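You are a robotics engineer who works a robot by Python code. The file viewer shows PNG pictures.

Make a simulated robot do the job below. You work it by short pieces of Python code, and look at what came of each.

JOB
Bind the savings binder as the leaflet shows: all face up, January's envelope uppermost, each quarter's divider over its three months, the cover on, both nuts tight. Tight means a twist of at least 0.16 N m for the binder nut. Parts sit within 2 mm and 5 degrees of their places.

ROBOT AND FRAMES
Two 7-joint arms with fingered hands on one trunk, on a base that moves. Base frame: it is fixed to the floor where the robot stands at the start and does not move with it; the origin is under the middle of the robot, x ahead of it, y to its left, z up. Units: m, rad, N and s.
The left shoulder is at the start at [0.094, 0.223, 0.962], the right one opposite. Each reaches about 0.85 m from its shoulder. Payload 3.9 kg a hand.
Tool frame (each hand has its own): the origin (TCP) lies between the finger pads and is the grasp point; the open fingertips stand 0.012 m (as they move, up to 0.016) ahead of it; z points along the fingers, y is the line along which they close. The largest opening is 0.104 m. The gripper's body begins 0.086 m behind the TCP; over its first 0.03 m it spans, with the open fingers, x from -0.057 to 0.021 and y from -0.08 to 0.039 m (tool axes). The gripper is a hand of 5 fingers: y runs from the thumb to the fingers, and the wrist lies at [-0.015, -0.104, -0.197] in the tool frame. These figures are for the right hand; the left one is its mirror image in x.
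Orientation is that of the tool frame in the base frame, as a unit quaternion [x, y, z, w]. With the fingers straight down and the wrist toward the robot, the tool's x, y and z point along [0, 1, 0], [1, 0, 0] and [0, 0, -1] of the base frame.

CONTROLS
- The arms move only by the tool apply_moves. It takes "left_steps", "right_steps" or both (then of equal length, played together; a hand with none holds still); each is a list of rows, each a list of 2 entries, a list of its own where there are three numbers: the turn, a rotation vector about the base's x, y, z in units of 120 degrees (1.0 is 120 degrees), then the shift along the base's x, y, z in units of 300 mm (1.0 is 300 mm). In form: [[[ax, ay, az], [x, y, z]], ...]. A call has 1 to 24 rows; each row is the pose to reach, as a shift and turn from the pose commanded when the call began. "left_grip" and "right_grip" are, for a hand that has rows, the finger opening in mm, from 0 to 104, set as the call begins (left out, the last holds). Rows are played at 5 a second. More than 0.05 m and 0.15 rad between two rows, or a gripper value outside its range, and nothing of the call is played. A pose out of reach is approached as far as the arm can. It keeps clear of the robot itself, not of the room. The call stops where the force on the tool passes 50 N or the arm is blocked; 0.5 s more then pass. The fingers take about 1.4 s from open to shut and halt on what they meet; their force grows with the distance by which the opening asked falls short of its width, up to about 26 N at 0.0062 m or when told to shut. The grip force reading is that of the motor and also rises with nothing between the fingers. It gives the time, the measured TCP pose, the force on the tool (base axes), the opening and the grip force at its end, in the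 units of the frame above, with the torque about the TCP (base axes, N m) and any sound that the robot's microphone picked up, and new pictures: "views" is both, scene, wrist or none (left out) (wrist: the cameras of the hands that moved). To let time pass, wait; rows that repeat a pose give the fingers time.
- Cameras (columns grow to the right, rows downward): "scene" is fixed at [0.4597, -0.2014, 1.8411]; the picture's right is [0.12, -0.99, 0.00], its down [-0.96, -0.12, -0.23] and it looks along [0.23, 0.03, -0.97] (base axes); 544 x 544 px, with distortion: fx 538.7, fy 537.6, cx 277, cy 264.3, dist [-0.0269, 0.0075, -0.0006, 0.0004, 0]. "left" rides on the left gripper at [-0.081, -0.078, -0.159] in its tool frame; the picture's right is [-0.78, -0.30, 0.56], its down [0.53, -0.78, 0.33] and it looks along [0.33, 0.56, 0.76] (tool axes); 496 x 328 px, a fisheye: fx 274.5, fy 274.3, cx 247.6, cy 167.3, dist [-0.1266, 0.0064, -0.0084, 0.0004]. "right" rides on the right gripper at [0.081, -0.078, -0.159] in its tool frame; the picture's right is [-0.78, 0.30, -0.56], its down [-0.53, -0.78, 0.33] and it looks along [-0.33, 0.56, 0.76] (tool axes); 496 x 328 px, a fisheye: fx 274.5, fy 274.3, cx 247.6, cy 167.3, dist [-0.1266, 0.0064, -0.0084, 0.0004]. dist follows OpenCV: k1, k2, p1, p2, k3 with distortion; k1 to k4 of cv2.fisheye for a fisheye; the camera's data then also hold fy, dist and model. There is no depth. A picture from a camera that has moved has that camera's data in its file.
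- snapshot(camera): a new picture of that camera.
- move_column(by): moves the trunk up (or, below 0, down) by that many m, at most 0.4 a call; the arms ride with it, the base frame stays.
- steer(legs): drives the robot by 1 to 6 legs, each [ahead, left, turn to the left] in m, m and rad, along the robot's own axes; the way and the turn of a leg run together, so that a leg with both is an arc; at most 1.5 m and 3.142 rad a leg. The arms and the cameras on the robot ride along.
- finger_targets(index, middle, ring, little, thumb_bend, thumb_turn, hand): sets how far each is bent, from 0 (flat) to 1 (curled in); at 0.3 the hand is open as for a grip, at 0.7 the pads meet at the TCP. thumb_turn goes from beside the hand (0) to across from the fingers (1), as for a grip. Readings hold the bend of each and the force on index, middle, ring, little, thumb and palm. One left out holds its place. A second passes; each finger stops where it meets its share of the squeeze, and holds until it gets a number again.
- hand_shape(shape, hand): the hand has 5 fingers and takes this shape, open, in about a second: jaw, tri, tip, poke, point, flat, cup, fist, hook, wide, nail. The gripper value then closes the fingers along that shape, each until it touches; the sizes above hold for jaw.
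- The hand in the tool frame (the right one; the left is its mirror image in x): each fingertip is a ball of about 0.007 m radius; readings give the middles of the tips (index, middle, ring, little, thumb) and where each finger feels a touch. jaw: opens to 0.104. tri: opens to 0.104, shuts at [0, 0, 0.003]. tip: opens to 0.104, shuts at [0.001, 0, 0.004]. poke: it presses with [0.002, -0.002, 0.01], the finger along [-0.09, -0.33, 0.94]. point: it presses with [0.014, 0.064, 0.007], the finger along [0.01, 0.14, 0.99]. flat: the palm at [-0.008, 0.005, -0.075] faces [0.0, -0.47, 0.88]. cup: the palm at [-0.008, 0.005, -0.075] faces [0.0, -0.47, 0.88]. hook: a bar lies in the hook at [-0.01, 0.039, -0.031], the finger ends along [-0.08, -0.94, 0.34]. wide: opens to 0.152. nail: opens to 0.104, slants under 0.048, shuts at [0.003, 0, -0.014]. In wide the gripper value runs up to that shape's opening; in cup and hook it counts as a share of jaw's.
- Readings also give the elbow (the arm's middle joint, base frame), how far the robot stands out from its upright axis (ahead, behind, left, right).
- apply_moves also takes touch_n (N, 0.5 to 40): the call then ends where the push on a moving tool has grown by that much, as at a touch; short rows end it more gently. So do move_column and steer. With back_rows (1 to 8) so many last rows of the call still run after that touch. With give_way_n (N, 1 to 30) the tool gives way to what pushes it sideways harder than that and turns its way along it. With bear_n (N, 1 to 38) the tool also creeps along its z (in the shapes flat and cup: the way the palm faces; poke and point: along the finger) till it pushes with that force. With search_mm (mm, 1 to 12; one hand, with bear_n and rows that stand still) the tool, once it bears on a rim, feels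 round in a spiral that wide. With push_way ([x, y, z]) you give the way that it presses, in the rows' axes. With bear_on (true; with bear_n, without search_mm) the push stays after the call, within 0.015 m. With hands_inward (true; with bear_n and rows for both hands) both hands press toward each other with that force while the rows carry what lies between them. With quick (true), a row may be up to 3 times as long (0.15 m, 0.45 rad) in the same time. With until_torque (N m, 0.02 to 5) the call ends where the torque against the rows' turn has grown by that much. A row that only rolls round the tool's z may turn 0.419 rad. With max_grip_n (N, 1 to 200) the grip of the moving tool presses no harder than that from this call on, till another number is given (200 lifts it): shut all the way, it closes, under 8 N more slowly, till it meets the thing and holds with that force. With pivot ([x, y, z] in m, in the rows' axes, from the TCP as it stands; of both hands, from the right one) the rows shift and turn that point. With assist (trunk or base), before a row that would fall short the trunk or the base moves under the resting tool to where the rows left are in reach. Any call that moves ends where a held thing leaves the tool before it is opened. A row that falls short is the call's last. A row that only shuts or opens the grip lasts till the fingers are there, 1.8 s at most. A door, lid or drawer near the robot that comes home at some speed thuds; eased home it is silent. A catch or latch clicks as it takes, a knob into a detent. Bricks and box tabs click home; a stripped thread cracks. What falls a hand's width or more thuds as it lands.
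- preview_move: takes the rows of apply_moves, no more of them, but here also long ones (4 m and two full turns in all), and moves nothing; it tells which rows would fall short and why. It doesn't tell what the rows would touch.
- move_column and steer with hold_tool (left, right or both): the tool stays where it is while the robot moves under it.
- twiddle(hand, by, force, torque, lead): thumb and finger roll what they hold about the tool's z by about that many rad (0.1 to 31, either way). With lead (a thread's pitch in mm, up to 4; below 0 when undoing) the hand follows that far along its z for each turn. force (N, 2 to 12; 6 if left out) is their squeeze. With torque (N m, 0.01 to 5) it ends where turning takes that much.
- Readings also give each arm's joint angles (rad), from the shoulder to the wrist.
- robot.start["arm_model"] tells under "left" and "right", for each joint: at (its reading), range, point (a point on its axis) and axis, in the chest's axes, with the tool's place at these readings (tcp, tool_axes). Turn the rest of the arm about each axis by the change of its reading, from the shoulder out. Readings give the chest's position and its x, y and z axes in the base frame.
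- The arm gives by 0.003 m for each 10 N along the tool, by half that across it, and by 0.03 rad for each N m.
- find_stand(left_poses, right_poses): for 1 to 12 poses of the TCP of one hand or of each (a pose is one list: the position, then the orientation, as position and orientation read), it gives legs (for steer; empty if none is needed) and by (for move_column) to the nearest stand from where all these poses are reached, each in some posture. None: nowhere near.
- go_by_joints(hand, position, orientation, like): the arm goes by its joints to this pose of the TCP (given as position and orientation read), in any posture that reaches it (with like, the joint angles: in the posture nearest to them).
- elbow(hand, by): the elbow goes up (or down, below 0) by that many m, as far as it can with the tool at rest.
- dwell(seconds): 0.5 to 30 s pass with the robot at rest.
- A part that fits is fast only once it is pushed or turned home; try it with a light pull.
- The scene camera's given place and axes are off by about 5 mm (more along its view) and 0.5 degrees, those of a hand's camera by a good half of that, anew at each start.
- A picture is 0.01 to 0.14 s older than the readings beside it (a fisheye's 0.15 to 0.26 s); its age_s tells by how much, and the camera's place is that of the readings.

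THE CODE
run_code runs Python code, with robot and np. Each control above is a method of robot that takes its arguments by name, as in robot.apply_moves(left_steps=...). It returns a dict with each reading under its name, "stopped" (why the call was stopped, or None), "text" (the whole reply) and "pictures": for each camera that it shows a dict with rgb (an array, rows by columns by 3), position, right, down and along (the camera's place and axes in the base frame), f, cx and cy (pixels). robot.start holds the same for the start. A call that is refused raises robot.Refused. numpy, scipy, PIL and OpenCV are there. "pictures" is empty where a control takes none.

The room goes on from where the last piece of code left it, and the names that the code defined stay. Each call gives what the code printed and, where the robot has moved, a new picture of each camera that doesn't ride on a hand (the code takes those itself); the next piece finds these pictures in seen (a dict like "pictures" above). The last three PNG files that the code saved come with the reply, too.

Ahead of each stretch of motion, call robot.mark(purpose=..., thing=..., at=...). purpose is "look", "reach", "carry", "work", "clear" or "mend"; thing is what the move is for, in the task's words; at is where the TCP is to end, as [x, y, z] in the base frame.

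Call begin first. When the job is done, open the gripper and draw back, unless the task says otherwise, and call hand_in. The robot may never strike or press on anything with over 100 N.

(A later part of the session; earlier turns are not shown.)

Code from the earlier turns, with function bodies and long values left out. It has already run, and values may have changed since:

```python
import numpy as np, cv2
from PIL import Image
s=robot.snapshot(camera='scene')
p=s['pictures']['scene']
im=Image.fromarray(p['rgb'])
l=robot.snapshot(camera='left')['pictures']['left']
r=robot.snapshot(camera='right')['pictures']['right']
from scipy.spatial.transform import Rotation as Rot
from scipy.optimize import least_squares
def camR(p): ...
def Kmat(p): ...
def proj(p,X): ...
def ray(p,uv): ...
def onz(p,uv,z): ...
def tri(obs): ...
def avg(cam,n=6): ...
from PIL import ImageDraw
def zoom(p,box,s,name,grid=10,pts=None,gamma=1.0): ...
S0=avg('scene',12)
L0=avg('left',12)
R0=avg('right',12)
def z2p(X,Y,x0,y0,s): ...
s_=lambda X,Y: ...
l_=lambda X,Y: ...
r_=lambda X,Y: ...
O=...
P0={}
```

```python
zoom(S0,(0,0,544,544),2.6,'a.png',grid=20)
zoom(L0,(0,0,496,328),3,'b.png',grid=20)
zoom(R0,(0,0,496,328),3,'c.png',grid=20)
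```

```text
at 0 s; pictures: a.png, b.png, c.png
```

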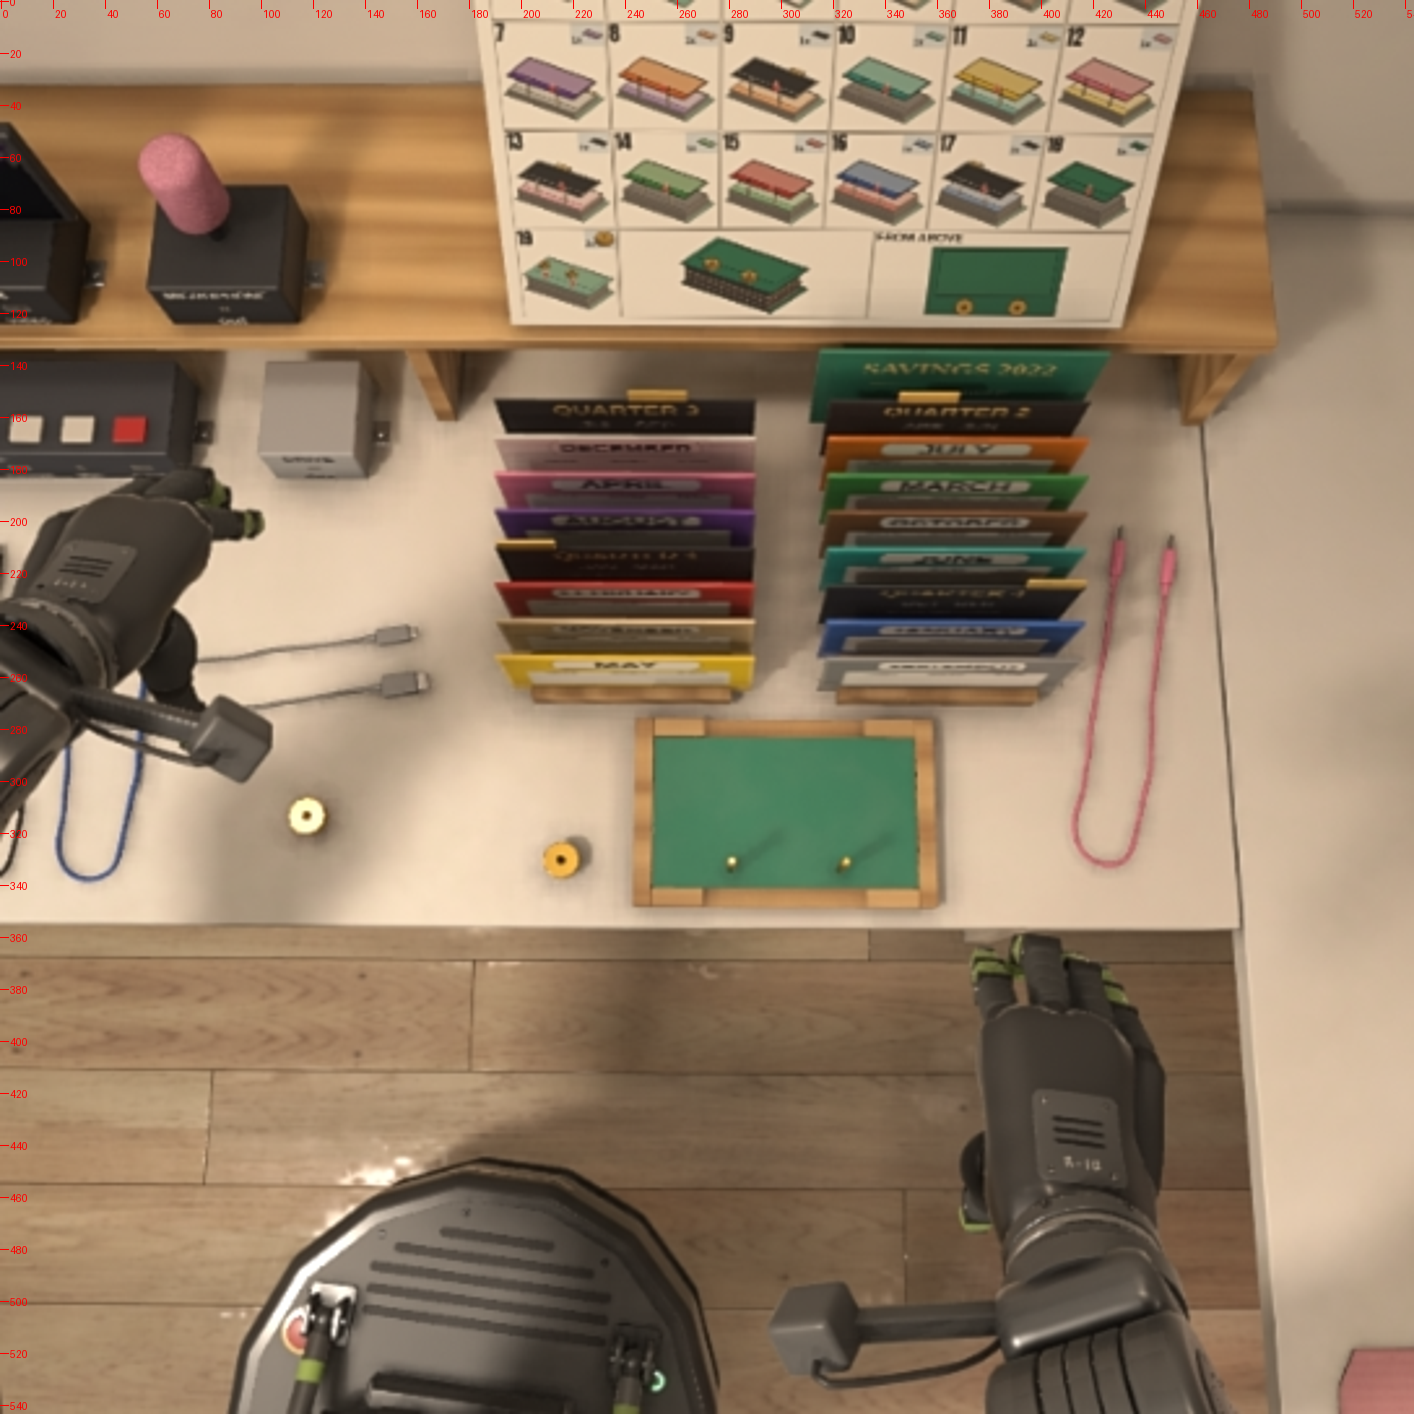

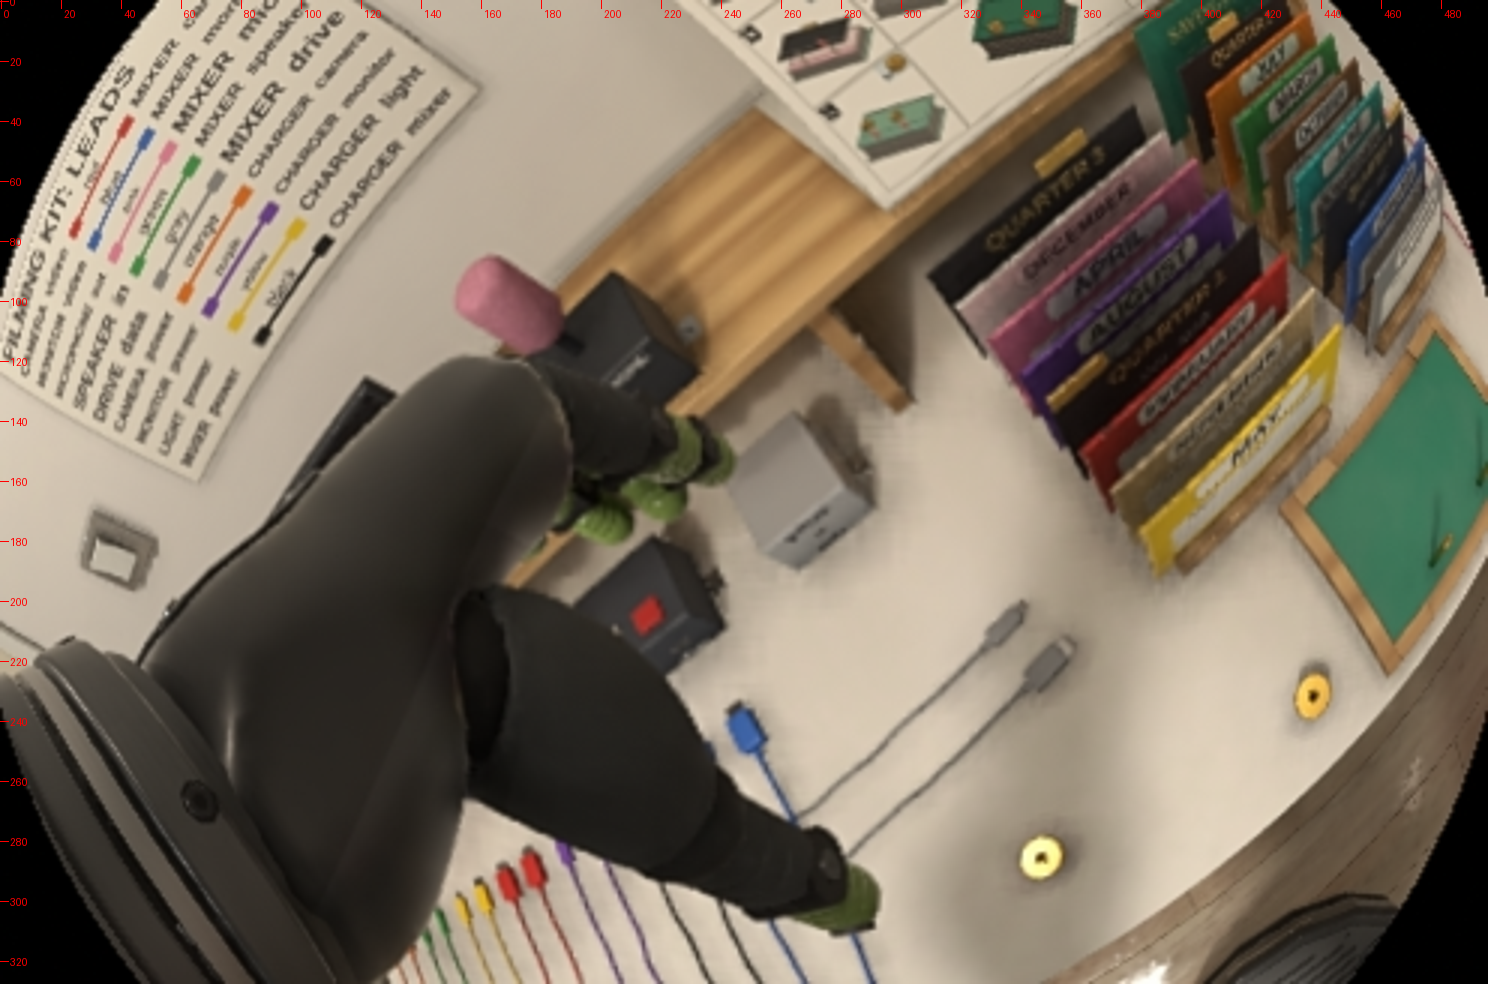

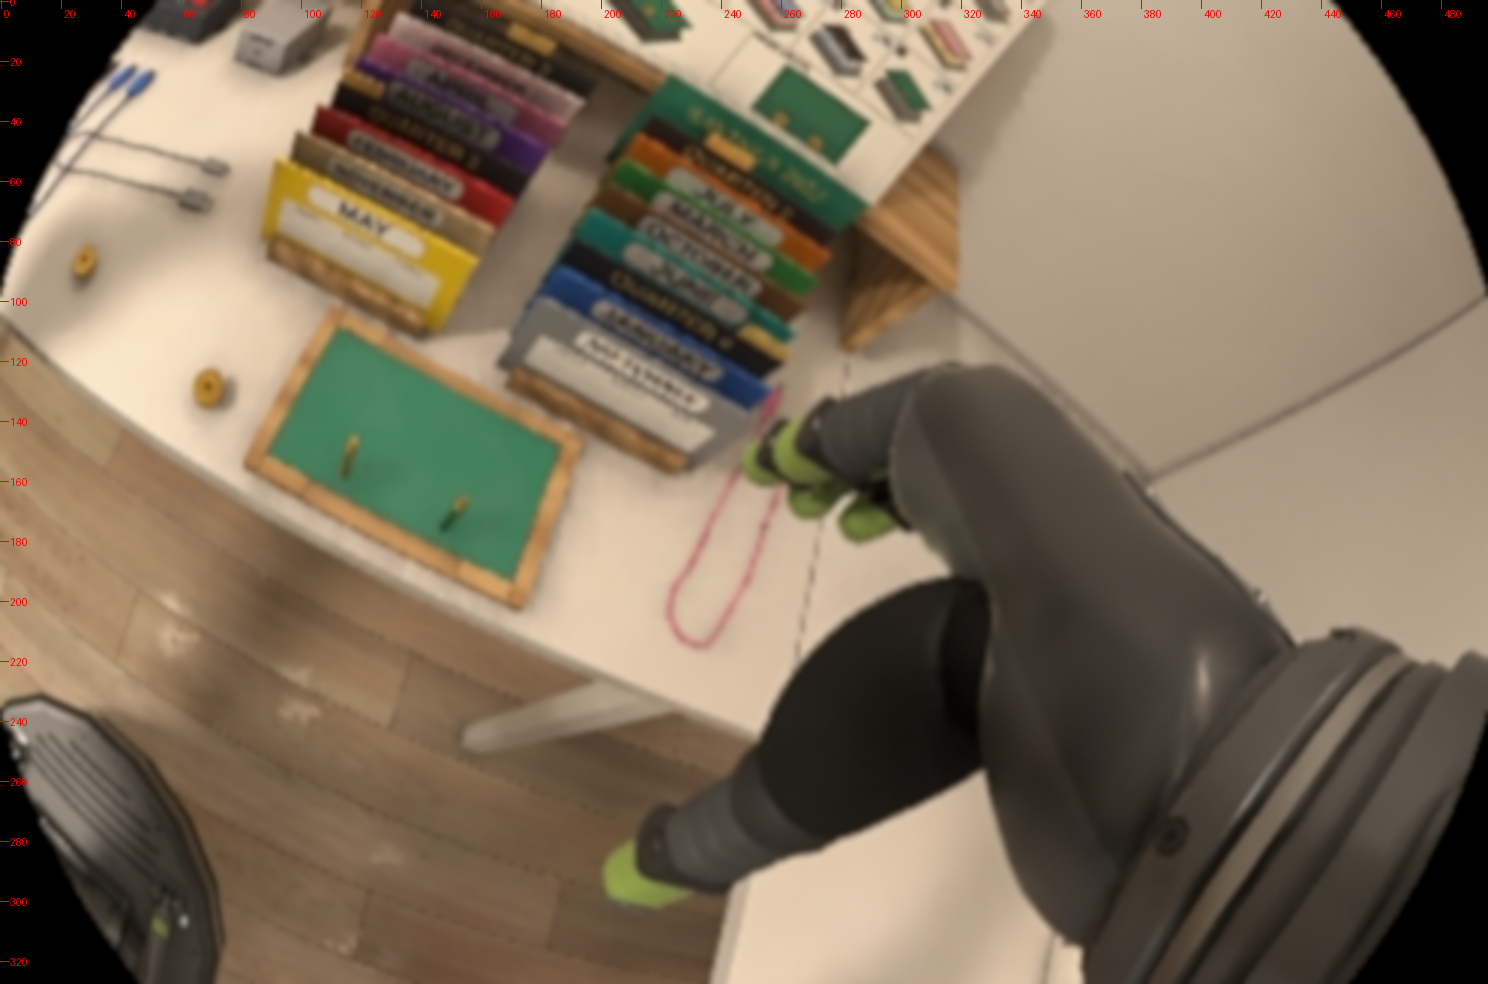

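```python
S_=lambda X,Y:z2p(X,Y,0,0,2.6); H_=lambda X,Y:z2p(X,Y,0,0,3)
O.update({
'shelf_fr_top':[(S0,S_(1277,338)),(R0,H_(958,286))],
'supR_bot':[(S0,S_(1192,424)),(R0,H_(848,351))],
'supL_bot':[(S0,S_(447,420)),(L0,H_(905,409))],
'leaf_bl':[(S0,S_(511,324)),(L0,H_(888,209))],
'drive_ftr':[(S0,S_(359,452)),(L0,H_(843,503))],
'drive_ftl':[(S0,S_(258,451)),(L0,H_(772,556))],
'red':[(S0,S_(129,430)),(L0,H_(647,615))],
'plug1':[(S0,S_(397,635)),(L0,H_(1005,626)),(R0,H_(212,166))],
'plug2':[(S0,S_(404,684)),(L0,H_(1048,665)),(R0,H_(194,200))],
'pinkloop':[(S0,S_(1108,865)),(R0,H_(699,646))],
})
def adj(p,v):
    q=dict(p); R=Rot.from_rotvec(v[3:]).as_matrix()
    q['position']=p['position']+v[:3]
    for k in('right','down','along'): q[k]=R@p[k]
    return q
keys=list(O); cams=[S0,L0,R0]
X0=np.array([tri(O[k])[0] for k in keys])
def res(x):
    cs=[adj(c,x[6*i:6*i+6]) for i,c in enumerate(cams)]; X=x[18:].reshape(-1,3); r=[]
    for k,Xk in zip(keys,X):
        for p,uv in O[k]:
            i=[c is p for c in cams].index(True); r+=list((proj(cs[i],Xk)[0]-uv)/0.5)
    r+=list(x[0:3]/[.004,.004,.007])+list(x[3:6]/.007)+list(x[6:9]/.0025)+list(x[9:12]/.005)+list(x[12:15]/.0025)+list(x[15:18]/.005)
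    return np.array(r)
sol=least_squares(res,np.r_[np.zeros(18),X0.ravel()],loss='soft_l1')
print(np.round(sol.x[:18].reshape(3,6),4),np.sqrt(np.mean(sol.fun**2)))
P0=dict(zip(keys,sol.x[18:].reshape(-1,3)))
for a,b in[('green_fl','green_fr'),('green_nl','green_nr'),('may_tl','may_tr'),('dec_tl','dec_tr'),('dec_tl','jul_tr'),('postL_bot','postR_bot')]:
    d=P0[a]-P0[b];print(a,b,np.linalg.norm(d).round(4),np.degrees(np.arctan2(-d[0],d[1])).round(2))
YAW=np.radians(6.8); RT=Rot.from_euler('z',YAW).as_matrix()
for k in keys: print(k,np.round(P0[k],4),np.round(RT.T@P0[k],4))
R0a=adj(R0,sol.x[12:18]);S0a=adj(S0,sol.x[:6])
print('leg foot',onz(R0a,H_(470,742),0)@RT, 'corner',onz(S0a,S_(1240,928),0.8)@RT, onz(S0a,S_(1278,1410),0.8)@RT)
print('base front',onz(S0a,S_(500,1160),0.25)@RT)
```

```text
[[-0.002  -0.0002 -0.0021 -0.0021  0.0051  0.0019]
 [ 0.0014 -0.0002 -0.0028 -0.0011 -0.001  -0.0007]
 [-0.0005  0.0003  0.0041  0.0063 -0.001   0.0011]] 0.7885891909649384
green_fl green_fr 0.1916 6.83
green_nl green_nr 0.1914 6.73
may_tl may_tr 0.1767 6.62
dec_tl dec_tr 0.1765 7.33
dec_tl jul_tr 0.4024 6.99
postL_bot postR_bot 0.0784 6.75
nutA [ 0.5521 -0.0749  0.8278] [ 0.5393 -0.1397  0.8278]
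nutB [0.5596 0.1121 0.8305] [0.5689 0.045  0.8305]
green_fl [ 0.6506 -0.1288  0.8255] [ 0.6308 -0.2049  0.8255]
green_fr [ 0.6734 -0.319   0.8274] [ 0.6309 -0.3965  0.8274]
green_nl [ 0.5412 -0.1419  0.8261] [ 0.5206 -0.2049  0.8261]
green_nr [ 0.5637 -0.3319  0.8301] [ 0.5204 -0.3963  0.8301]
postL_top [ 0.5621 -0.1966  0.8767] [ 0.5348 -0.2618  0.8767]
postL_bot [ 0.5612 -0.1974  0.824 ] [ 0.5339 -0.2624  0.824 ]
postR_top [ 0.5709 -0.2749  0.8769] [ 0.5343 -0.3406  0.8769]
postR_bot [ 0.5704 -0.2752  0.8239] [ 0.5338 -0.3408  0.8239]
may_tl [ 0.6775 -0.0201  0.9094] [ 0.6703 -0.1002  0.9094]
may_tr [ 0.6978 -0.1956  0.9129] [ 0.6698 -0.2768  0.9129]
may_bl [ 0.6755 -0.0203  0.8204] [ 0.6683 -0.1001  0.8204]
may_br [ 0.6956 -0.195   0.823 ] [ 0.6676 -0.276   0.823 ]
dec_tl [ 0.8166 -0.003   0.9588] [ 0.8105 -0.0996  0.9588]
dec_tr [ 0.8392 -0.178   0.9573] [ 0.8122 -0.2761  0.9573]
q3_tl [8.411e-01 2.000e-04 9.637e-01] [ 0.8352 -0.0993  0.9637]
q3_tr [ 0.8613 -0.1749  0.9656] [ 0.8345 -0.2756  0.9656]
jan_tl [ 0.7289 -0.2415  0.9158] [ 0.6951 -0.3261  0.9158]
jan_tr [ 0.7505 -0.4171  0.9135] [ 0.6958 -0.503   0.9135]
jul_tl [ 0.8445 -0.2264  0.9587] [ 0.8118 -0.3248  0.9587]
jul_tr [ 0.8656 -0.4023  0.9577] [ 0.8119 -0.502   0.9577]
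cov_tl [ 0.8925 -0.2138  0.9885] [ 0.8609 -0.318   0.9885]
cov_tr [ 0.9178 -0.4064  0.9846] [ 0.8632 -0.5122  0.9846]
sep_bl [ 0.7016 -0.2443  0.8228] [ 0.6677 -0.3257  0.8228]
tray_nl [ 0.5268 -0.131   0.8212] [ 0.5076 -0.1924  0.8212]
tray_fl [ 0.6639 -0.1135  0.8205] [ 0.6458 -0.1913  0.8205]
tray_fr [ 0.6899 -0.3324  0.8209] [ 0.6457 -0.4118  0.8209]
shelf_fr_top [ 0.9559 -0.5253  0.961 ] [ 0.887  -0.6347  0.961 ]
supR_bot [ 0.9548 -0.5142  0.8161] [ 0.8872 -0.6236  0.8161]
supL_bot [0.8864 0.0698 0.8109] [ 0.8884 -0.0356  0.8109]
leaf_bl [ 0.8926 -0.0049  0.9739] [ 0.8858 -0.1106  0.9739]
drive_ftr [0.86   0.1431 0.788 ] [0.8709 0.0403 0.788 ]
drive_ftl [0.8367 0.2049 0.8256] [0.8551 0.1043 0.8256]
red [0.8261 0.2914 0.8658] [0.8548 0.1915 0.8658]
plug1 [0.7046 0.0773 0.8192] [ 0.7088 -0.0067  0.8192]
plug2 [0.6683 0.0641 0.8181] [ 0.6712 -0.0155  0.8181]
pinkloop [ 0.5974 -0.4687  0.8268] [ 0.5378 -0.5361  0.8268]
leg foot [[ 0.5432732  -0.58268394  0.        ]] corner [[ 0.49531568 -0.63692469  0.8       ]] [[ 0.16681058 -0.63953303  0.8       ]]
base front [[ 0.27526677 -0.01759656  0.25      ]]
at 0 s; pictures: none, as the robot has not moved
```

```python
AM=robot.start['arm_model']
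def fk(side,q,full=False):
    m=AM[side]; R=np.eye(3); t=np.zeros(3); pts=[];axs=[]
    for i in range(7):
        a=np.array(m['axis'][i]);a=a/np.linalg.norm(a); p=np.array(m['point'][i])
        pts.append(R@p+t);axs.append(R@a)
        Ri=Rot.from_rotvec(a*(q[i]-m['at'][i])).as_matrix()
        t=R@(p-Ri@p)+t; R=R@Ri
    P=R@np.array(m['tcp'])+t; Rt=R@np.array(m['tool_axes']).T
    return (P,Rt,np.array(pts),np.array(axs)) if full else (P,Rt)
for s in('left','right'):
    P,Rt,pts,axs=fk(s,AM[s]['at'],True)
    print(s,np.round((pts[4:]-P)@Rt,4),np.round(axs[4:]@Rt,3), np.linalg.norm(pts[3]-pts[1]),np.linalg.norm(pts[5]-pts[3]))
def chest(r): return np.array(r['chest position']),np.array(r['chest axes']).T
def ik(side,P,Rt,ch,q0,w=0.02,qref=None):
    cp,cR=ch; Pc=cR.T@(P-cp); Rc=cR.T@Rt; rg=np.array(AM[side]['range']); qref=np.array(q0) if qref is None else qref
    def f(q):
        p,R=fk(side,q); return np.r_[(p-Pc)*10,Rot.from_matrix(R@Rc.T).as_rotvec()*2,w*(q-qref)]
    s=least_squares(f,np.clip(q0,rg[:,0]+1e-3,rg[:,1]-1e-3),bounds=(rg[:,0],rg[:,1]))
    p,R,pts,_=fk(side,s.x,True)
    return s.x,np.linalg.norm(s.fun[:6]),pts@cR.T+cp
def rx(a):return Rot.from_euler('x',a,degrees=True).as_matrix()
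def ry(a):return Rot.from_euler('y',a,degrees=True).as_matrix()
def rz(a):return Rot.from_euler('z',a,degrees=True).as_matrix()
def Rpick(side,al=10,yaw=0):
    sg=1 if side=='right' else -1; a=np.radians(al)
    z=np.array([0,sg*np.cos(a),-np.sin(a)]); y=np.array([1.,0,0]); return rz(sg*yaw)@np.stack([np.cross(y,z),y,z],1)
def Rplace(side,al=10,tau=12): return ry(90-tau)@Rpick(side,al)
def quat(R): return Rot.from_matrix(R).as_quat().tolist()
poses={'right':[(np.array([.669,-.497,.893]),Rpick('right')),(np.array([.835,-.497,.947]),Rpick('right')),(np.array([.835,-.497,1.04]),Rpick('right')),(np.array([.595,-.383,.87]),Rplace('right'))],
'left':[(np.array([.669,-.105,.893]),Rpick('left')),(np.array([.835,-.105,.947]),Rpick('left')),(np.array([.835,-.105,1.04]),Rpick('left')),(np.array([.595,-.219,.87]),Rplace('left'))]}
r=robot.find_stand(left_poses=[list(RT@p)+quat(RT@R) for p,R in poses['left']],right_poses=[list(RT@p)+quat(RT@R) for p,R in poses['right']])
print(r['text'])
for X0 in(.1,.18):
  for dz,pit,cx in((0,17.4,.0587),(.15,10,.03)):
    ch=(np.array([X0+cx,-.301,.972+dz]),ry(pit)); print('X0',X0,'dz',dz)
    for s in('right',):
        q=np.array(AM[s]['at'])
        for p,R in poses[s]:
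            q,e,pts=ik(s,p,R,ch,q); print(s,np.round(q,2),round(e,3),'elbow',np.round(pts[3],3),'w',np.round(pts[5],3))
```

```text
left [[ 0.1159 -0.1757 -0.0328]
 [ 0.015  -0.1044 -0.1972]
 [ 0.015  -0.0713 -0.1533]] [[ 0.491 -0.347  0.799]
 [-0.839 -0.434  0.327]
 [ 0.    -0.602 -0.799]] 0.3281791279164475 0.30310160012774595
right [[-0.1211 -0.1733 -0.035 ]
 [-0.015  -0.1046 -0.1972]
 [-0.015  -0.0714 -0.1533]] [[ 0.516  0.335 -0.789]
 [ 0.821 -0.456  0.344]
 [ 0.     0.602  0.799]] 0.3281507732735061 0.30302470196338777
legs: [[0.225, -0.3, 0.0]]
by: 0.0
X0 0.1 dz 0
right [ 1.35  1.28 -1.1   1.85 -0.52  0.41 -2.9 ] 0.001 elbow [ 0.295 -0.832  0.914] w [ 0.565 -0.694  0.913]
right [ 1.69  0.79 -1.19  1.07 -0.62  0.74 -2.86] 0.001 elbow [ 0.434 -0.743  0.925] w [ 0.73  -0.694  0.966]
right [ 1.9   0.77 -1.25  1.01 -0.68  0.82 -2.68] 0.0 elbow [ 0.443 -0.736  0.974] w [ 0.73  -0.694  1.059]
right [ 2.07  1.03 -1.77  1.89 -0.74  0.9  -1.29] 0.001 elbow [ 0.377 -0.793  0.994] w [ 0.592 -0.58   0.976]
X0 0.1 dz 0.15
right [ 0.56  0.83 -0.43  1.55 -0.95  0.67 -3.  ] 0.001 elbow [ 0.269 -0.759  0.913] w [ 0.565 -0.694  0.913]
right [ 1.11  0.33 -0.08  0.76 -1.55  1.12 -3.  ] 0.067 elbow [ 0.428 -0.629  0.948] w [ 0.724 -0.69   0.971]
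right [ 1.23  0.37 -0.11  0.84 -1.58  1.17 -2.83] 0.0 elbow [ 0.443 -0.638  0.982] w [ 0.73  -0.694  1.059]
right [ 0.71  0.56 -0.42  1.68 -1.61  1.49 -1.29] 0.001 elbow [ 0.326 -0.69   0.883] w [ 0.592 -0.58   0.976]
X0 0.18 dz 0
right [ 0.69  1.48 -0.51  2.13 -0.41  0.33 -3.  ] 0.006 elbow [ 0.305 -0.848  0.933] w [ 0.565 -0.694  0.913]
right [ 1.43  1.   -0.9   1.51 -0.89  0.66 -2.58] 0.001 elbow [ 0.453 -0.789  0.891] w [ 0.73  -0.694  0.966]
right [ 1.67  0.97 -0.94  1.46 -0.97  0.76 -2.37] 0.0 elbow [ 0.47  -0.784  0.934] w [ 0.73  -0.694  1.059]
right [ 1.68  1.19 -1.3   2.2  -1.    0.96 -1.01] 0.001 elbow [ 0.411 -0.82   0.941] w [ 0.592 -0.58   0.976]
X0 0.18 dz 0.15
right [ 0.2   0.49  0.16  1.84 -1.45  1.03 -2.76] 0.001 elbow [ 0.273 -0.681  0.83 ] w [ 0.565 -0.694  0.913]
right [ 0.81  0.42 -0.03  1.25 -1.54  1.11 -2.8 ] 0.0 elbow [ 0.441 -0.655  0.887] w [ 0.73  -0.694  0.966]
right [ 0.93  0.47 -0.06  1.35 -1.59  1.15 -2.56] 0.0 elbow [ 0.463 -0.67   0.919] w [ 0.73  -0.694  1.059]
right [ 0.48  0.66 -0.33  1.99 -1.61  1.44 -1.18] 0.001 elbow [ 0.344 -0.718  0.871] w [ 0.592 -0.58   0.976]
at 0 s; pictures: scene
```

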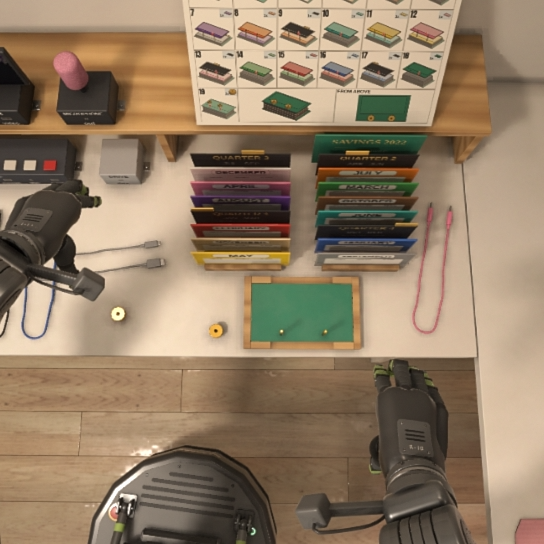

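```python
def ik_e(side,P,Rt,ch,q0,ez,bound=False):
    cp,cR=ch; Pc=cR.T@(P-cp); Rc=cR.T@Rt
    def f(q):
        p,R,pts,_=fk(side,q,True); return np.r_[(p-Pc)*10,Rot.from_matrix(R@Rc.T).as_rotvec()*2,2*((cR@pts[3]+cp)[2]-ez),0.003*(q-q0)]
    s=least_squares(f,np.array(q0,float))
    p,R,pts,_=fk(side,s.x,True)
    return s.x,np.linalg.norm(s.fun[:6]),pts@cR.T+cp
np.set_printoptions(suppress=True,linewidth=160)
for X0,dz,pit,cx in((.12,0,17.4,.0587),(.16,.12,12,.04),(.22,.25,4,.01)):
    ch=(np.array([X0+cx,-.301,.972+dz]),ry(pit)); print('X0',X0,'dz',dz)
    for s in('right','left'):
      for ez in (.96+dz*.25,1.04+dz*.3):
        q=np.array(AM[s]['at'])
        for p,R in poses[s]:
            q,e,pts=ik_e(s,p,R,ch,q,ez); print(s,np.round(q,2),round(e,3),'elbow',np.round(pts[3],3))
        print()
```

```text
X0 0.12 dz 0
right [ 1.89  1.36 -1.75  1.93 -0.03  0.34 -3.32] 0.0 elbow [ 0.303 -0.839  0.96 ]
right [ 1.86  0.89 -1.54  1.19 -0.28  0.63 -3.02] 0.0 elbow [ 0.436 -0.765  0.96 ]
right [ 1.83  0.82 -1.14  1.14 -0.79  0.8  -2.59] 0.0 elbow [ 0.45  -0.751  0.96 ]
right [ 1.85  1.08 -1.5   1.97 -0.9   0.96 -1.16] 0.0 elbow [ 0.387 -0.802  0.96 ]

right [ 2.64  1.18 -2.68  1.93  0.8   0.46 -4.02] 0.0 elbow [ 0.322 -0.823  1.04 ]
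right [ 2.26  0.8  -2.27  1.19  0.54  0.67 -3.51] 0.0 elbow [ 0.441 -0.746  1.04 ]
right [ 2.24  0.84 -1.91  1.14 -0.03  0.68 -2.99] 0.0 elbow [ 0.434 -0.753  1.04 ]
right [ 2.36  1.01 -2.13  1.97 -0.55  0.78 -1.43] 0.0 elbow [ 0.385 -0.792  1.04 ]

left [ 1.91  1.35 -1.77  1.93  3.11 -0.33 -0.17] 0.0 elbow [0.304 0.239 0.96 ]
left [ 1.87  0.89 -1.54  1.2   2.86 -0.63  0.13] 0.0 elbow [0.436 0.165 0.96 ]
left [ 1.84  0.82 -1.15  1.14  2.35 -0.8   0.56] 0.0 elbow [0.45  0.151 0.96 ]
left [ 1.86  1.07 -1.51  1.97  2.24 -0.96  1.99] 0.0 elbow [0.388 0.201 0.96 ]

left [ 2.64  1.18 -2.68  1.93  3.96 -0.45 -0.89] 0.0 elbow [0.323 0.223 1.04 ]
left [ 2.26  0.79 -2.28  1.2   3.68 -0.67 -0.37] 0.0 elbow [0.442 0.146 1.04 ]
left [ 2.25  0.83 -1.92  1.14  3.11 -0.67  0.15] 0.0 elbow [0.434 0.153 1.04 ]
left [ 2.36  1.01 -2.14  1.97  2.59 -0.77  1.72] 0.0 elbow [0.387 0.191 1.04 ]

X0 0.16 dz 0.12
right [ 0.72  1.25 -0.88  1.86 -0.15  0.38 -3.54] 0.0 elbow [ 0.305 -0.829  0.99 ]
right [ 1.3   0.88 -1.15  1.24 -0.45  0.62 -3.15] 0.0 elbow [ 0.437 -0.765  0.99 ]
right [ 1.29  0.85 -0.82  1.31 -0.94  0.74 -2.68] 0.0 elbow [ 0.443 -0.759  0.99 ]
right [ 1.16  1.06 -1.18  1.99 -1.19  0.91 -1.23] 0.0 elbow [ 0.384 -0.8    0.99 ]

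right [ 1.8   1.27 -2.17  1.86  0.78  0.49 -4.31] 0.0 elbow [ 0.349 -0.831  1.076]
right [ 1.77  0.89 -1.97  1.24  0.44  0.62 -3.71] 0.0 elbow [ 0.457 -0.765  1.076]
right [ 1.73  0.96 -1.58  1.31 -0.18  0.57 -3.13] 0.0 elbow [ 0.44  -0.78   1.076]
right [ 1.76  1.07 -1.92  1.99 -0.85  0.65 -1.46] 0.0 elbow [ 0.41  -0.801  1.076]

left [ 0.74  1.26 -0.9   1.87  3.   -0.37 -0.4 ] 0.0 elbow [0.306 0.23  0.99 ]
left [ 1.31  0.88 -1.16  1.25  2.69 -0.61 -0.01] 0.0 elbow [0.437 0.165 0.99 ]
left [ 1.29  0.85 -0.83  1.32  2.2  -0.73  0.46] 0.0 elbow [0.444 0.16  0.99 ]
left [ 1.18  1.06 -1.19  2.    1.95 -0.91  1.92] 0.0 elbow [0.386 0.2   0.99 ]

left [ 1.81  1.27 -2.19  1.87  3.94 -0.49 -1.18] 0.0 elbow [0.351 0.231 1.076]
left [ 1.78  0.89 -1.97  1.25  3.59 -0.61 -0.57] 0.0 elbow [0.458 0.165 1.076]
left [ 1.74  0.96 -1.59  1.32  2.96 -0.56  0.02] 0.0 elbow [0.441 0.18  1.076]
left [ 1.77  1.06 -1.93  2.    2.29 -0.64  1.69] 0.0 elbow [0.412 0.2   1.076]

X0 0.22 dz 0.25
right [ 0.13  0.95 -0.54  1.63 -0.41  0.56 -3.65] 0.0 elbow [ 0.297 -0.783  1.022]
right [ 0.71  0.7  -0.69  1.12 -0.71  0.75 -3.31] 0.0 elbow [ 0.434 -0.725  1.023]
right [ 0.69  0.7  -0.42  1.34 -1.12  0.82 -2.88] 0.0 elbow [ 0.432 -0.727  1.023]
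right [ 0.44  0.89 -0.83  1.86 -1.46  0.95 -1.43] 0.0 elbow [ 0.359 -0.768  1.023]

right [ 0.87  1.16 -1.61  1.63  0.66  0.62 -4.46] 0.0 elbow [ 0.374 -0.815  1.115]
right [ 1.17  0.85 -1.64  1.12  0.34  0.68 -3.9 ] 0.0 elbow [ 0.474 -0.755  1.115]
right [ 1.07  0.95 -1.19  1.34 -0.29  0.56 -3.34] 0.0 elbow [ 0.445 -0.778  1.115]
right [ 1.06  1.02 -1.65  1.86 -1.04  0.57 -1.62] 0.0 elbow [ 0.425 -0.791  1.115]

left [ 0.14  0.95 -0.55  1.64  2.73 -0.55 -0.51] 0.0 elbow [0.298 0.184 1.022]
left [ 0.71  0.71 -0.7   1.13  2.44 -0.74 -0.17] 0.0 elbow [0.435 0.126 1.023]
left [ 0.69  0.7  -0.43  1.34  2.02 -0.81  0.27] 0.0 elbow [0.432 0.128 1.023]
left [ 0.45  0.89 -0.84  1.86  1.68 -0.94  1.72] 0.0 elbow [0.361 0.169 1.023]

left [ 0.88  1.16 -1.63  1.64  0.68  0.61  1.81] 0.0 elbow [0.376 0.215 1.115]
left [ 1.18  0.85 -1.65  1.13  0.35  0.67  2.38] 0.0 elbow [0.474 0.156 1.115]
left [ 1.08  0.95 -1.2   1.34 -0.29  0.55  2.94] 0.0 elbow [0.445 0.178 1.115]
left [ 1.07  1.01 -1.67  1.86 -1.05  0.56  4.67] 0.0 elbow [0.427 0.19  1.115]
at 0 s; pictures: none, as the robot has not moved
```

```python
robot.mark(purpose='reach',thing="December's envelope",at=list(RT@np.array([.811,-.105,.94])))
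r=robot.move_column(by=0.22,hold_tool='both')
print(r['text'])
last=r
```

```text
time_s: 3.9
left_position: [0.6234, 0.0845, 1.1337]
left_orientation: [0.707, 0.707, 0.0, -0.001]
left_force: [0.1, 1.5, 0.4]
left_torque: [0.0, -0.01, -0.04]
left_opening: 0.1038
left_grip_force: 0.1
left_shape: jaw
left_bend: [0.3, 0.3, 0.3, 0.3, 0.3, 0.97]
left_finger forces: [0.0, 0.1, 0.1, 0.1, 0.1, 0.0]
left_fingertips: [[-0.0054, 0.0576, 0.0032], [0.0107, 0.0587, 0.0036], [0.0282, 0.0595, 0.0], [0.0429, 0.057, -0.0195], [0.0, -0.0587, 0.0026]]
left_joint angles: [1.461, 0.241, -0.876, 1.265, 0.719, -1.681, 0.7]
left_elbow: [0.3368, 0.2863, 1.1741]
right_position: [0.4418, -0.335, 1.1501]
right_orientation: [0.707, 0.707, 0.001, -0.001]
right_force: [-0.5, 0.5, 0.2]
right_torque: [0.0, 0.03, 0.02]
right_opening: 0.1036
right_grip_force: 0.1
right_shape: jaw
right_bend: [0.3, 0.3, 0.3, 0.3, 0.3, 0.97]
right_finger forces: [0.1, 0.0, 0.0, 0.0, 0.0, 0.1]
right_fingertips: [[0.0064, 0.0578, 0.0029], [-0.0112, 0.0593, 0.0038], [-0.0278, 0.059, 0.0001], [-0.0425, 0.0573, -0.0184], [0.0002, -0.0596, 0.002]]
right_joint angles: [2.014, 1.29, -1.569, 2.005, -1.717, 1.405, -2.414]
right_elbow: [0.1155, -0.5314, 1.2473]
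trunk travel left (down, up): [-0.32, 0.071]
robot x, y, heading: [0.0008, -0.0, -0.002]
stands out: [0.699, 0.356, 0.364, 0.601]
chest position: [-0.0226, -0.0017, 1.2031]
chest axes: [[0.9998, 0.0, -0.0222], [0.0, 1.0, 0.0015], [0.0222, -0.0015, 0.9998]]
at 4 s; pictures: scene
```

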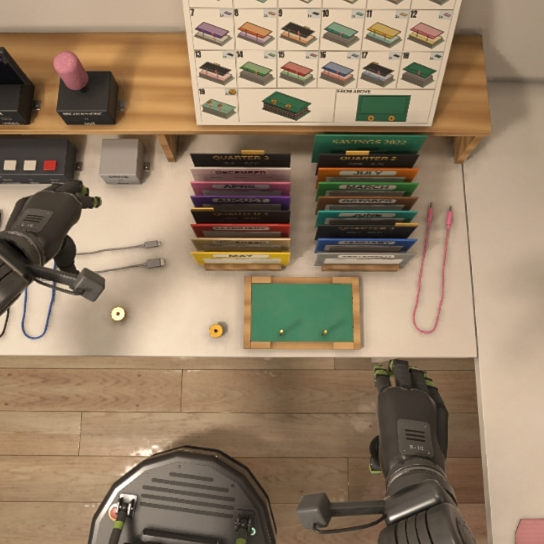

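```python
def Rdown(yaw=0): return rz(yaw)@np.array([[0,1,0],[1,0,0],[0,0,-1.]]).T
extra={'left':[(np.array([.569,.045,.83]),Rdown(0)),(np.array([.539,-.14,.83]),Rdown(-20)),(np.array([.534,-.262,.88]),Rdown(-30)),(np.array([.534,-.341,.88]),Rdown(-30))],
'right':[(np.array([.862,-.505,.95]),Rpick('right')),(np.array([.534,-.341,.88]),Rdown(30))]}
for X0 in(.22,.26):
    ch=(np.array([X0-.0226,-.301,1.203]),ry(1.3)); print('X0',X0)
    for s in('left','right'):
      for ez in (.97,1.03):
        q=np.array([0.5,0.8,-0.6,1.5,2.3,-0.7,0.])
        for p,R in poses[s]:
            q,e,pts=ik_e(s,p,R,ch,q,ez); print(s,np.round(q,2),round(e,3),'elbow',np.round(pts[3],3))
        print()
      for p,R in extra[s]:
            q,e,pts=ik(s,p,R,ch,np.array([0.5,0.8,-0.6,1.5,1.3,-1.2,0.7])); print('  x',s,np.round(q,2),round(e,3),'elbow',np.round(pts[3],3))
```

```text
X0 0.22
left [ 0.1   0.8  -0.34  1.59  2.31 -0.66 -0.16] 0.0 elbow [0.273 0.152 0.97 ]
left [ 0.66  0.4  -0.12  0.98  1.77 -1.05  0.03] 0.0 elbow [0.431 0.048 0.97 ]
left [ 0.72  0.22  0.24  1.2   1.32 -1.32  0.31] 0.001 elbow [ 0.455 -0.     0.971]
left [ 0.35  0.73 -0.6   1.79  1.58 -1.18  1.74] 0.0 elbow [0.333 0.134 0.97 ]

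left [ 0.33  1.02 -0.8   1.59  2.94 -0.52 -0.6 ] 0.0 elbow [0.305 0.194 1.03 ]
left [ 0.83  0.68 -0.86  0.98  2.56 -0.76 -0.22] 0.0 elbow [0.435 0.118 1.03 ]
left [ 0.81  0.69 -0.56  1.2   2.1  -0.81  0.23] 0.0 elbow [0.431 0.123 1.03 ]
left [ 0.62  0.91 -1.02  1.79  1.8  -0.91  1.7 ] 0.0 elbow [0.365 0.171 1.03 ]

  x left [-0.31  1.08 -0.05  2.21  0.55 -1.01  0.7 ] 0.001 elbow [0.203 0.212 1.048]
  x left [ 0.21  0.88 -0.77  2.37  0.32 -1.26  0.75] 0.001 elbow [0.29  0.167 0.989]
  x left [ 0.56  0.54 -1.05  2.36  0.34 -1.58  0.77] 0.001 elbow [0.392 0.075 0.957]
  x left [ 0.67  0.29 -1.21  2.21  0.26 -1.66  0.87] 0.001 elbow [ 0.432 -0.001  0.951]
right [ 0.1   0.79 -0.33  1.58  2.31 -0.67 -0.16] 0.0 elbow [ 0.273 -0.751  0.97 ]
right [ 0.66  0.38 -0.09  0.97  1.75 -1.07  0.03] 0.0 elbow [ 0.432 -0.644  0.97 ]
right [ 0.73  0.22  0.25  1.19  1.33 -1.32  0.3 ] 0.001 elbow [ 0.456 -0.6    0.973]
right [ 0.35  0.73 -0.59  1.78  1.59 -1.18  1.73] 0.0 elbow [ 0.331 -0.733  0.97 ]

right [ 0.32  1.01 -0.79  1.58  2.93 -0.53 -0.6 ] 0.0 elbow [ 0.304 -0.793  1.03 ]
right [ 0.83  0.68 -0.85  0.97  2.56 -0.77 -0.22] 0.0 elbow [ 0.435 -0.717  1.03 ]
right [ 0.8   0.68 -0.55  1.19  2.1  -0.82  0.22] 0.0 elbow [ 0.43  -0.722  1.03 ]
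right [ 0.61  0.91 -1.    1.78  1.8  -0.92  1.69] 0.0 elbow [ 0.363 -0.77   1.03 ]

  x right [ 0.79  0.37 -0.13  0.76  1.79 -1.1  -0.07] 0.001 elbow [ 0.462 -0.64   0.997]
  x right [ 0.55  0.55 -1.05  2.37  0.35 -1.57  0.77] 0.001 elbow [ 0.39  -0.678  0.959]
X0 0.26
left [-0.07  0.8  -0.22  1.71  2.28 -0.65 -0.16] 0.0 elbow [0.274 0.156 0.97 ]
left [ 0.54  0.58 -0.33  1.22  2.01 -0.87  0.07] 0.0 elbow [0.428 0.098 0.97 ]
left [ 0.57  0.53 -0.11  1.41  1.69 -1.02  0.42] 0.0 elbow [0.441 0.085 0.97 ]
left [ 0.23  0.78 -0.55  1.92  1.55 -1.14  1.78] 0.0 elbow [0.34  0.146 0.97 ]

left [ 0.12  1.05 -0.63  1.71  2.9  -0.49 -0.62] 0.0 elbow [0.307 0.201 1.03 ]
left [ 0.73  0.81 -0.87  1.22  2.62 -0.66 -0.22] 0.0 elbow [0.44  0.149 1.03 ]
left [ 0.7   0.81 -0.57  1.41  2.15 -0.71  0.27] 0.0 elbow [0.435 0.152 1.03 ]
left [ 0.5   0.97 -0.96  1.92  1.73 -0.87  1.76] 0.0 elbow [0.377 0.184 1.03 ]

  x left [-0.51  0.85  0.19  2.31  0.54 -1.1   0.48] 0.001 elbow [0.184 0.172 1.008]
  x left [ 0.08  0.92 -0.77  2.47  0.22 -1.27  0.8 ] 0.001 elbow [0.303 0.175 0.992]
  x left [ 0.49  0.53 -1.1   2.47  0.24 -1.65  0.81] 0.001 elbow [0.414 0.074 0.946]
  x left [ 0.61  0.28 -1.27  2.3   0.18 -1.74  0.92] 0.001 elbow [ 0.459 -0.006  0.939]
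right [-0.07  0.8  -0.22  1.71  2.28 -0.66 -0.16] 0.0 elbow [ 0.273 -0.754  0.97 ]
right [ 0.53  0.58 -0.31  1.21  2.01 -0.89  0.06] 0.0 elbow [ 0.428 -0.696  0.97 ]
right [ 0.57  0.52 -0.1   1.4   1.69 -1.03  0.41] 0.0 elbow [ 0.441 -0.683  0.97 ]
right [ 0.22  0.78 -0.54  1.92  1.55 -1.15  1.77] 0.0 elbow [ 0.339 -0.745  0.97 ]

right [ 0.11  1.04 -0.62  1.71  2.89 -0.51 -0.61] 0.0 elbow [ 0.306 -0.8    1.03 ]
right [ 0.73  0.8  -0.86  1.21  2.61 -0.67 -0.22] 0.0 elbow [ 0.439 -0.748  1.03 ]
right [ 0.7   0.8  -0.56  1.4   2.15 -0.72  0.27] 0.0 elbow [ 0.435 -0.751  1.03 ]
right [ 0.49  0.97 -0.94  1.92  1.74 -0.88  1.75] 0.0 elbow [ 0.374 -0.783  1.03 ]

  x right [ 0.61  0.43 -0.11  1.05  1.79 -1.06  0.06] 0.001 elbow [ 0.458 -0.658  0.966]
  x right [ 0.48  0.54 -1.09  2.47  0.25 -1.64  0.8 ] 0.001 elbow [ 0.412 -0.677  0.947]
at 4 s; pictures: none, as the robot has not moved
```

```python
tgt=(RT@np.array([.23,-.301,0]))[:2]; x,y,h=last['robot x, y, heading']; th=YAW-h
d=rz(-np.degrees(h))[:2,:2]@(tgt-[x,y])
V=np.array([[np.sin(th)/th,-(1-np.cos(th))/th],[(1-np.cos(th))/th,np.sin(th)/th]]); leg=np.linalg.solve(V,d)
r=robot.steer(legs=[[float(leg[0]),float(leg[1]),float(th)]]); last=r
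print(leg,r['text'])
S1=avg('scene',8);L1=avg('left',8);R1=avg('right',8)
zoom(L1,(0,0,496,328),3,'b.png',grid=20)
zoom(R1,(0,0,496,328),3,'c.png',grid=20)
```

```text
[ 0.24708436 -0.28670944] time_s: 7.0
left_position: [0.8696, -0.1174, 1.1357]
left_orientation: [0.664, 0.748, 0.0, -0.001]
left_force: [0.7, 0.1, 0.8]
left_torque: [0.0, 0.0, -0.02]
left_opening: 0.1038
left_grip_force: 0.1
left_shape: jaw
left_bend: [0.3, 0.3, 0.3, 0.3, 0.3, 0.97]
left_finger forces: [0.1, 0.0, 0.0, 0.0, 0.0, 0.1]
left_fingertips: [[-0.0054, 0.0576, 0.0032], [0.0107, 0.0587, 0.0036], [0.0282, 0.0595, 0.0], [0.0429, 0.057, -0.0195], [0.0, -0.0587, 0.0026]]
left_joint angles: [1.463, 0.239, -0.876, 1.265, 0.721, -1.682, 0.7]
left_elbow: [0.5625, 0.0493, 1.1776]
right_position: [0.7391, -0.5555, 1.1499]
right_orientation: [0.665, 0.747, 0.0, -0.001]
right_force: [-0.2, 0.2, 0.7]
right_torque: [0.0, -0.02, -0.01]
right_opening: 0.1036
right_grip_force: 0.1
right_shape: jaw
right_bend: [0.3, 0.3, 0.3, 0.3, 0.3, 0.97]
right_finger forces: [0.0, 0.0, 0.1, 0.0, 0.0, 0.0]
right_fingertips: [[0.0064, 0.0578, 0.0029], [-0.0112, 0.0593, 0.0038], [-0.0278, 0.059, 0.0001], [-0.0425, 0.0573, -0.0184], [0.0002, -0.0596, 0.002]]
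right_joint angles: [2.016, 1.29, -1.567, 2.005, -1.716, 1.407, -2.414]
right_elbow: [0.4417, -0.7919, 1.2468]
trunk travel left (down, up): [-0.318, 0.073]
robot x, y, heading: [0.2596, -0.2734, 0.117]
stands out: [0.699, 0.356, 0.364, 0.601]
chest position: [0.2389, -0.2796, 1.2028]
chest axes: [[0.9928, 0.1178, -0.022], [-0.1178, 0.993, 0.0012], [0.022, 0.0014, 0.9998]]
at 7 s; pictures: scene, b.png, c.png
```

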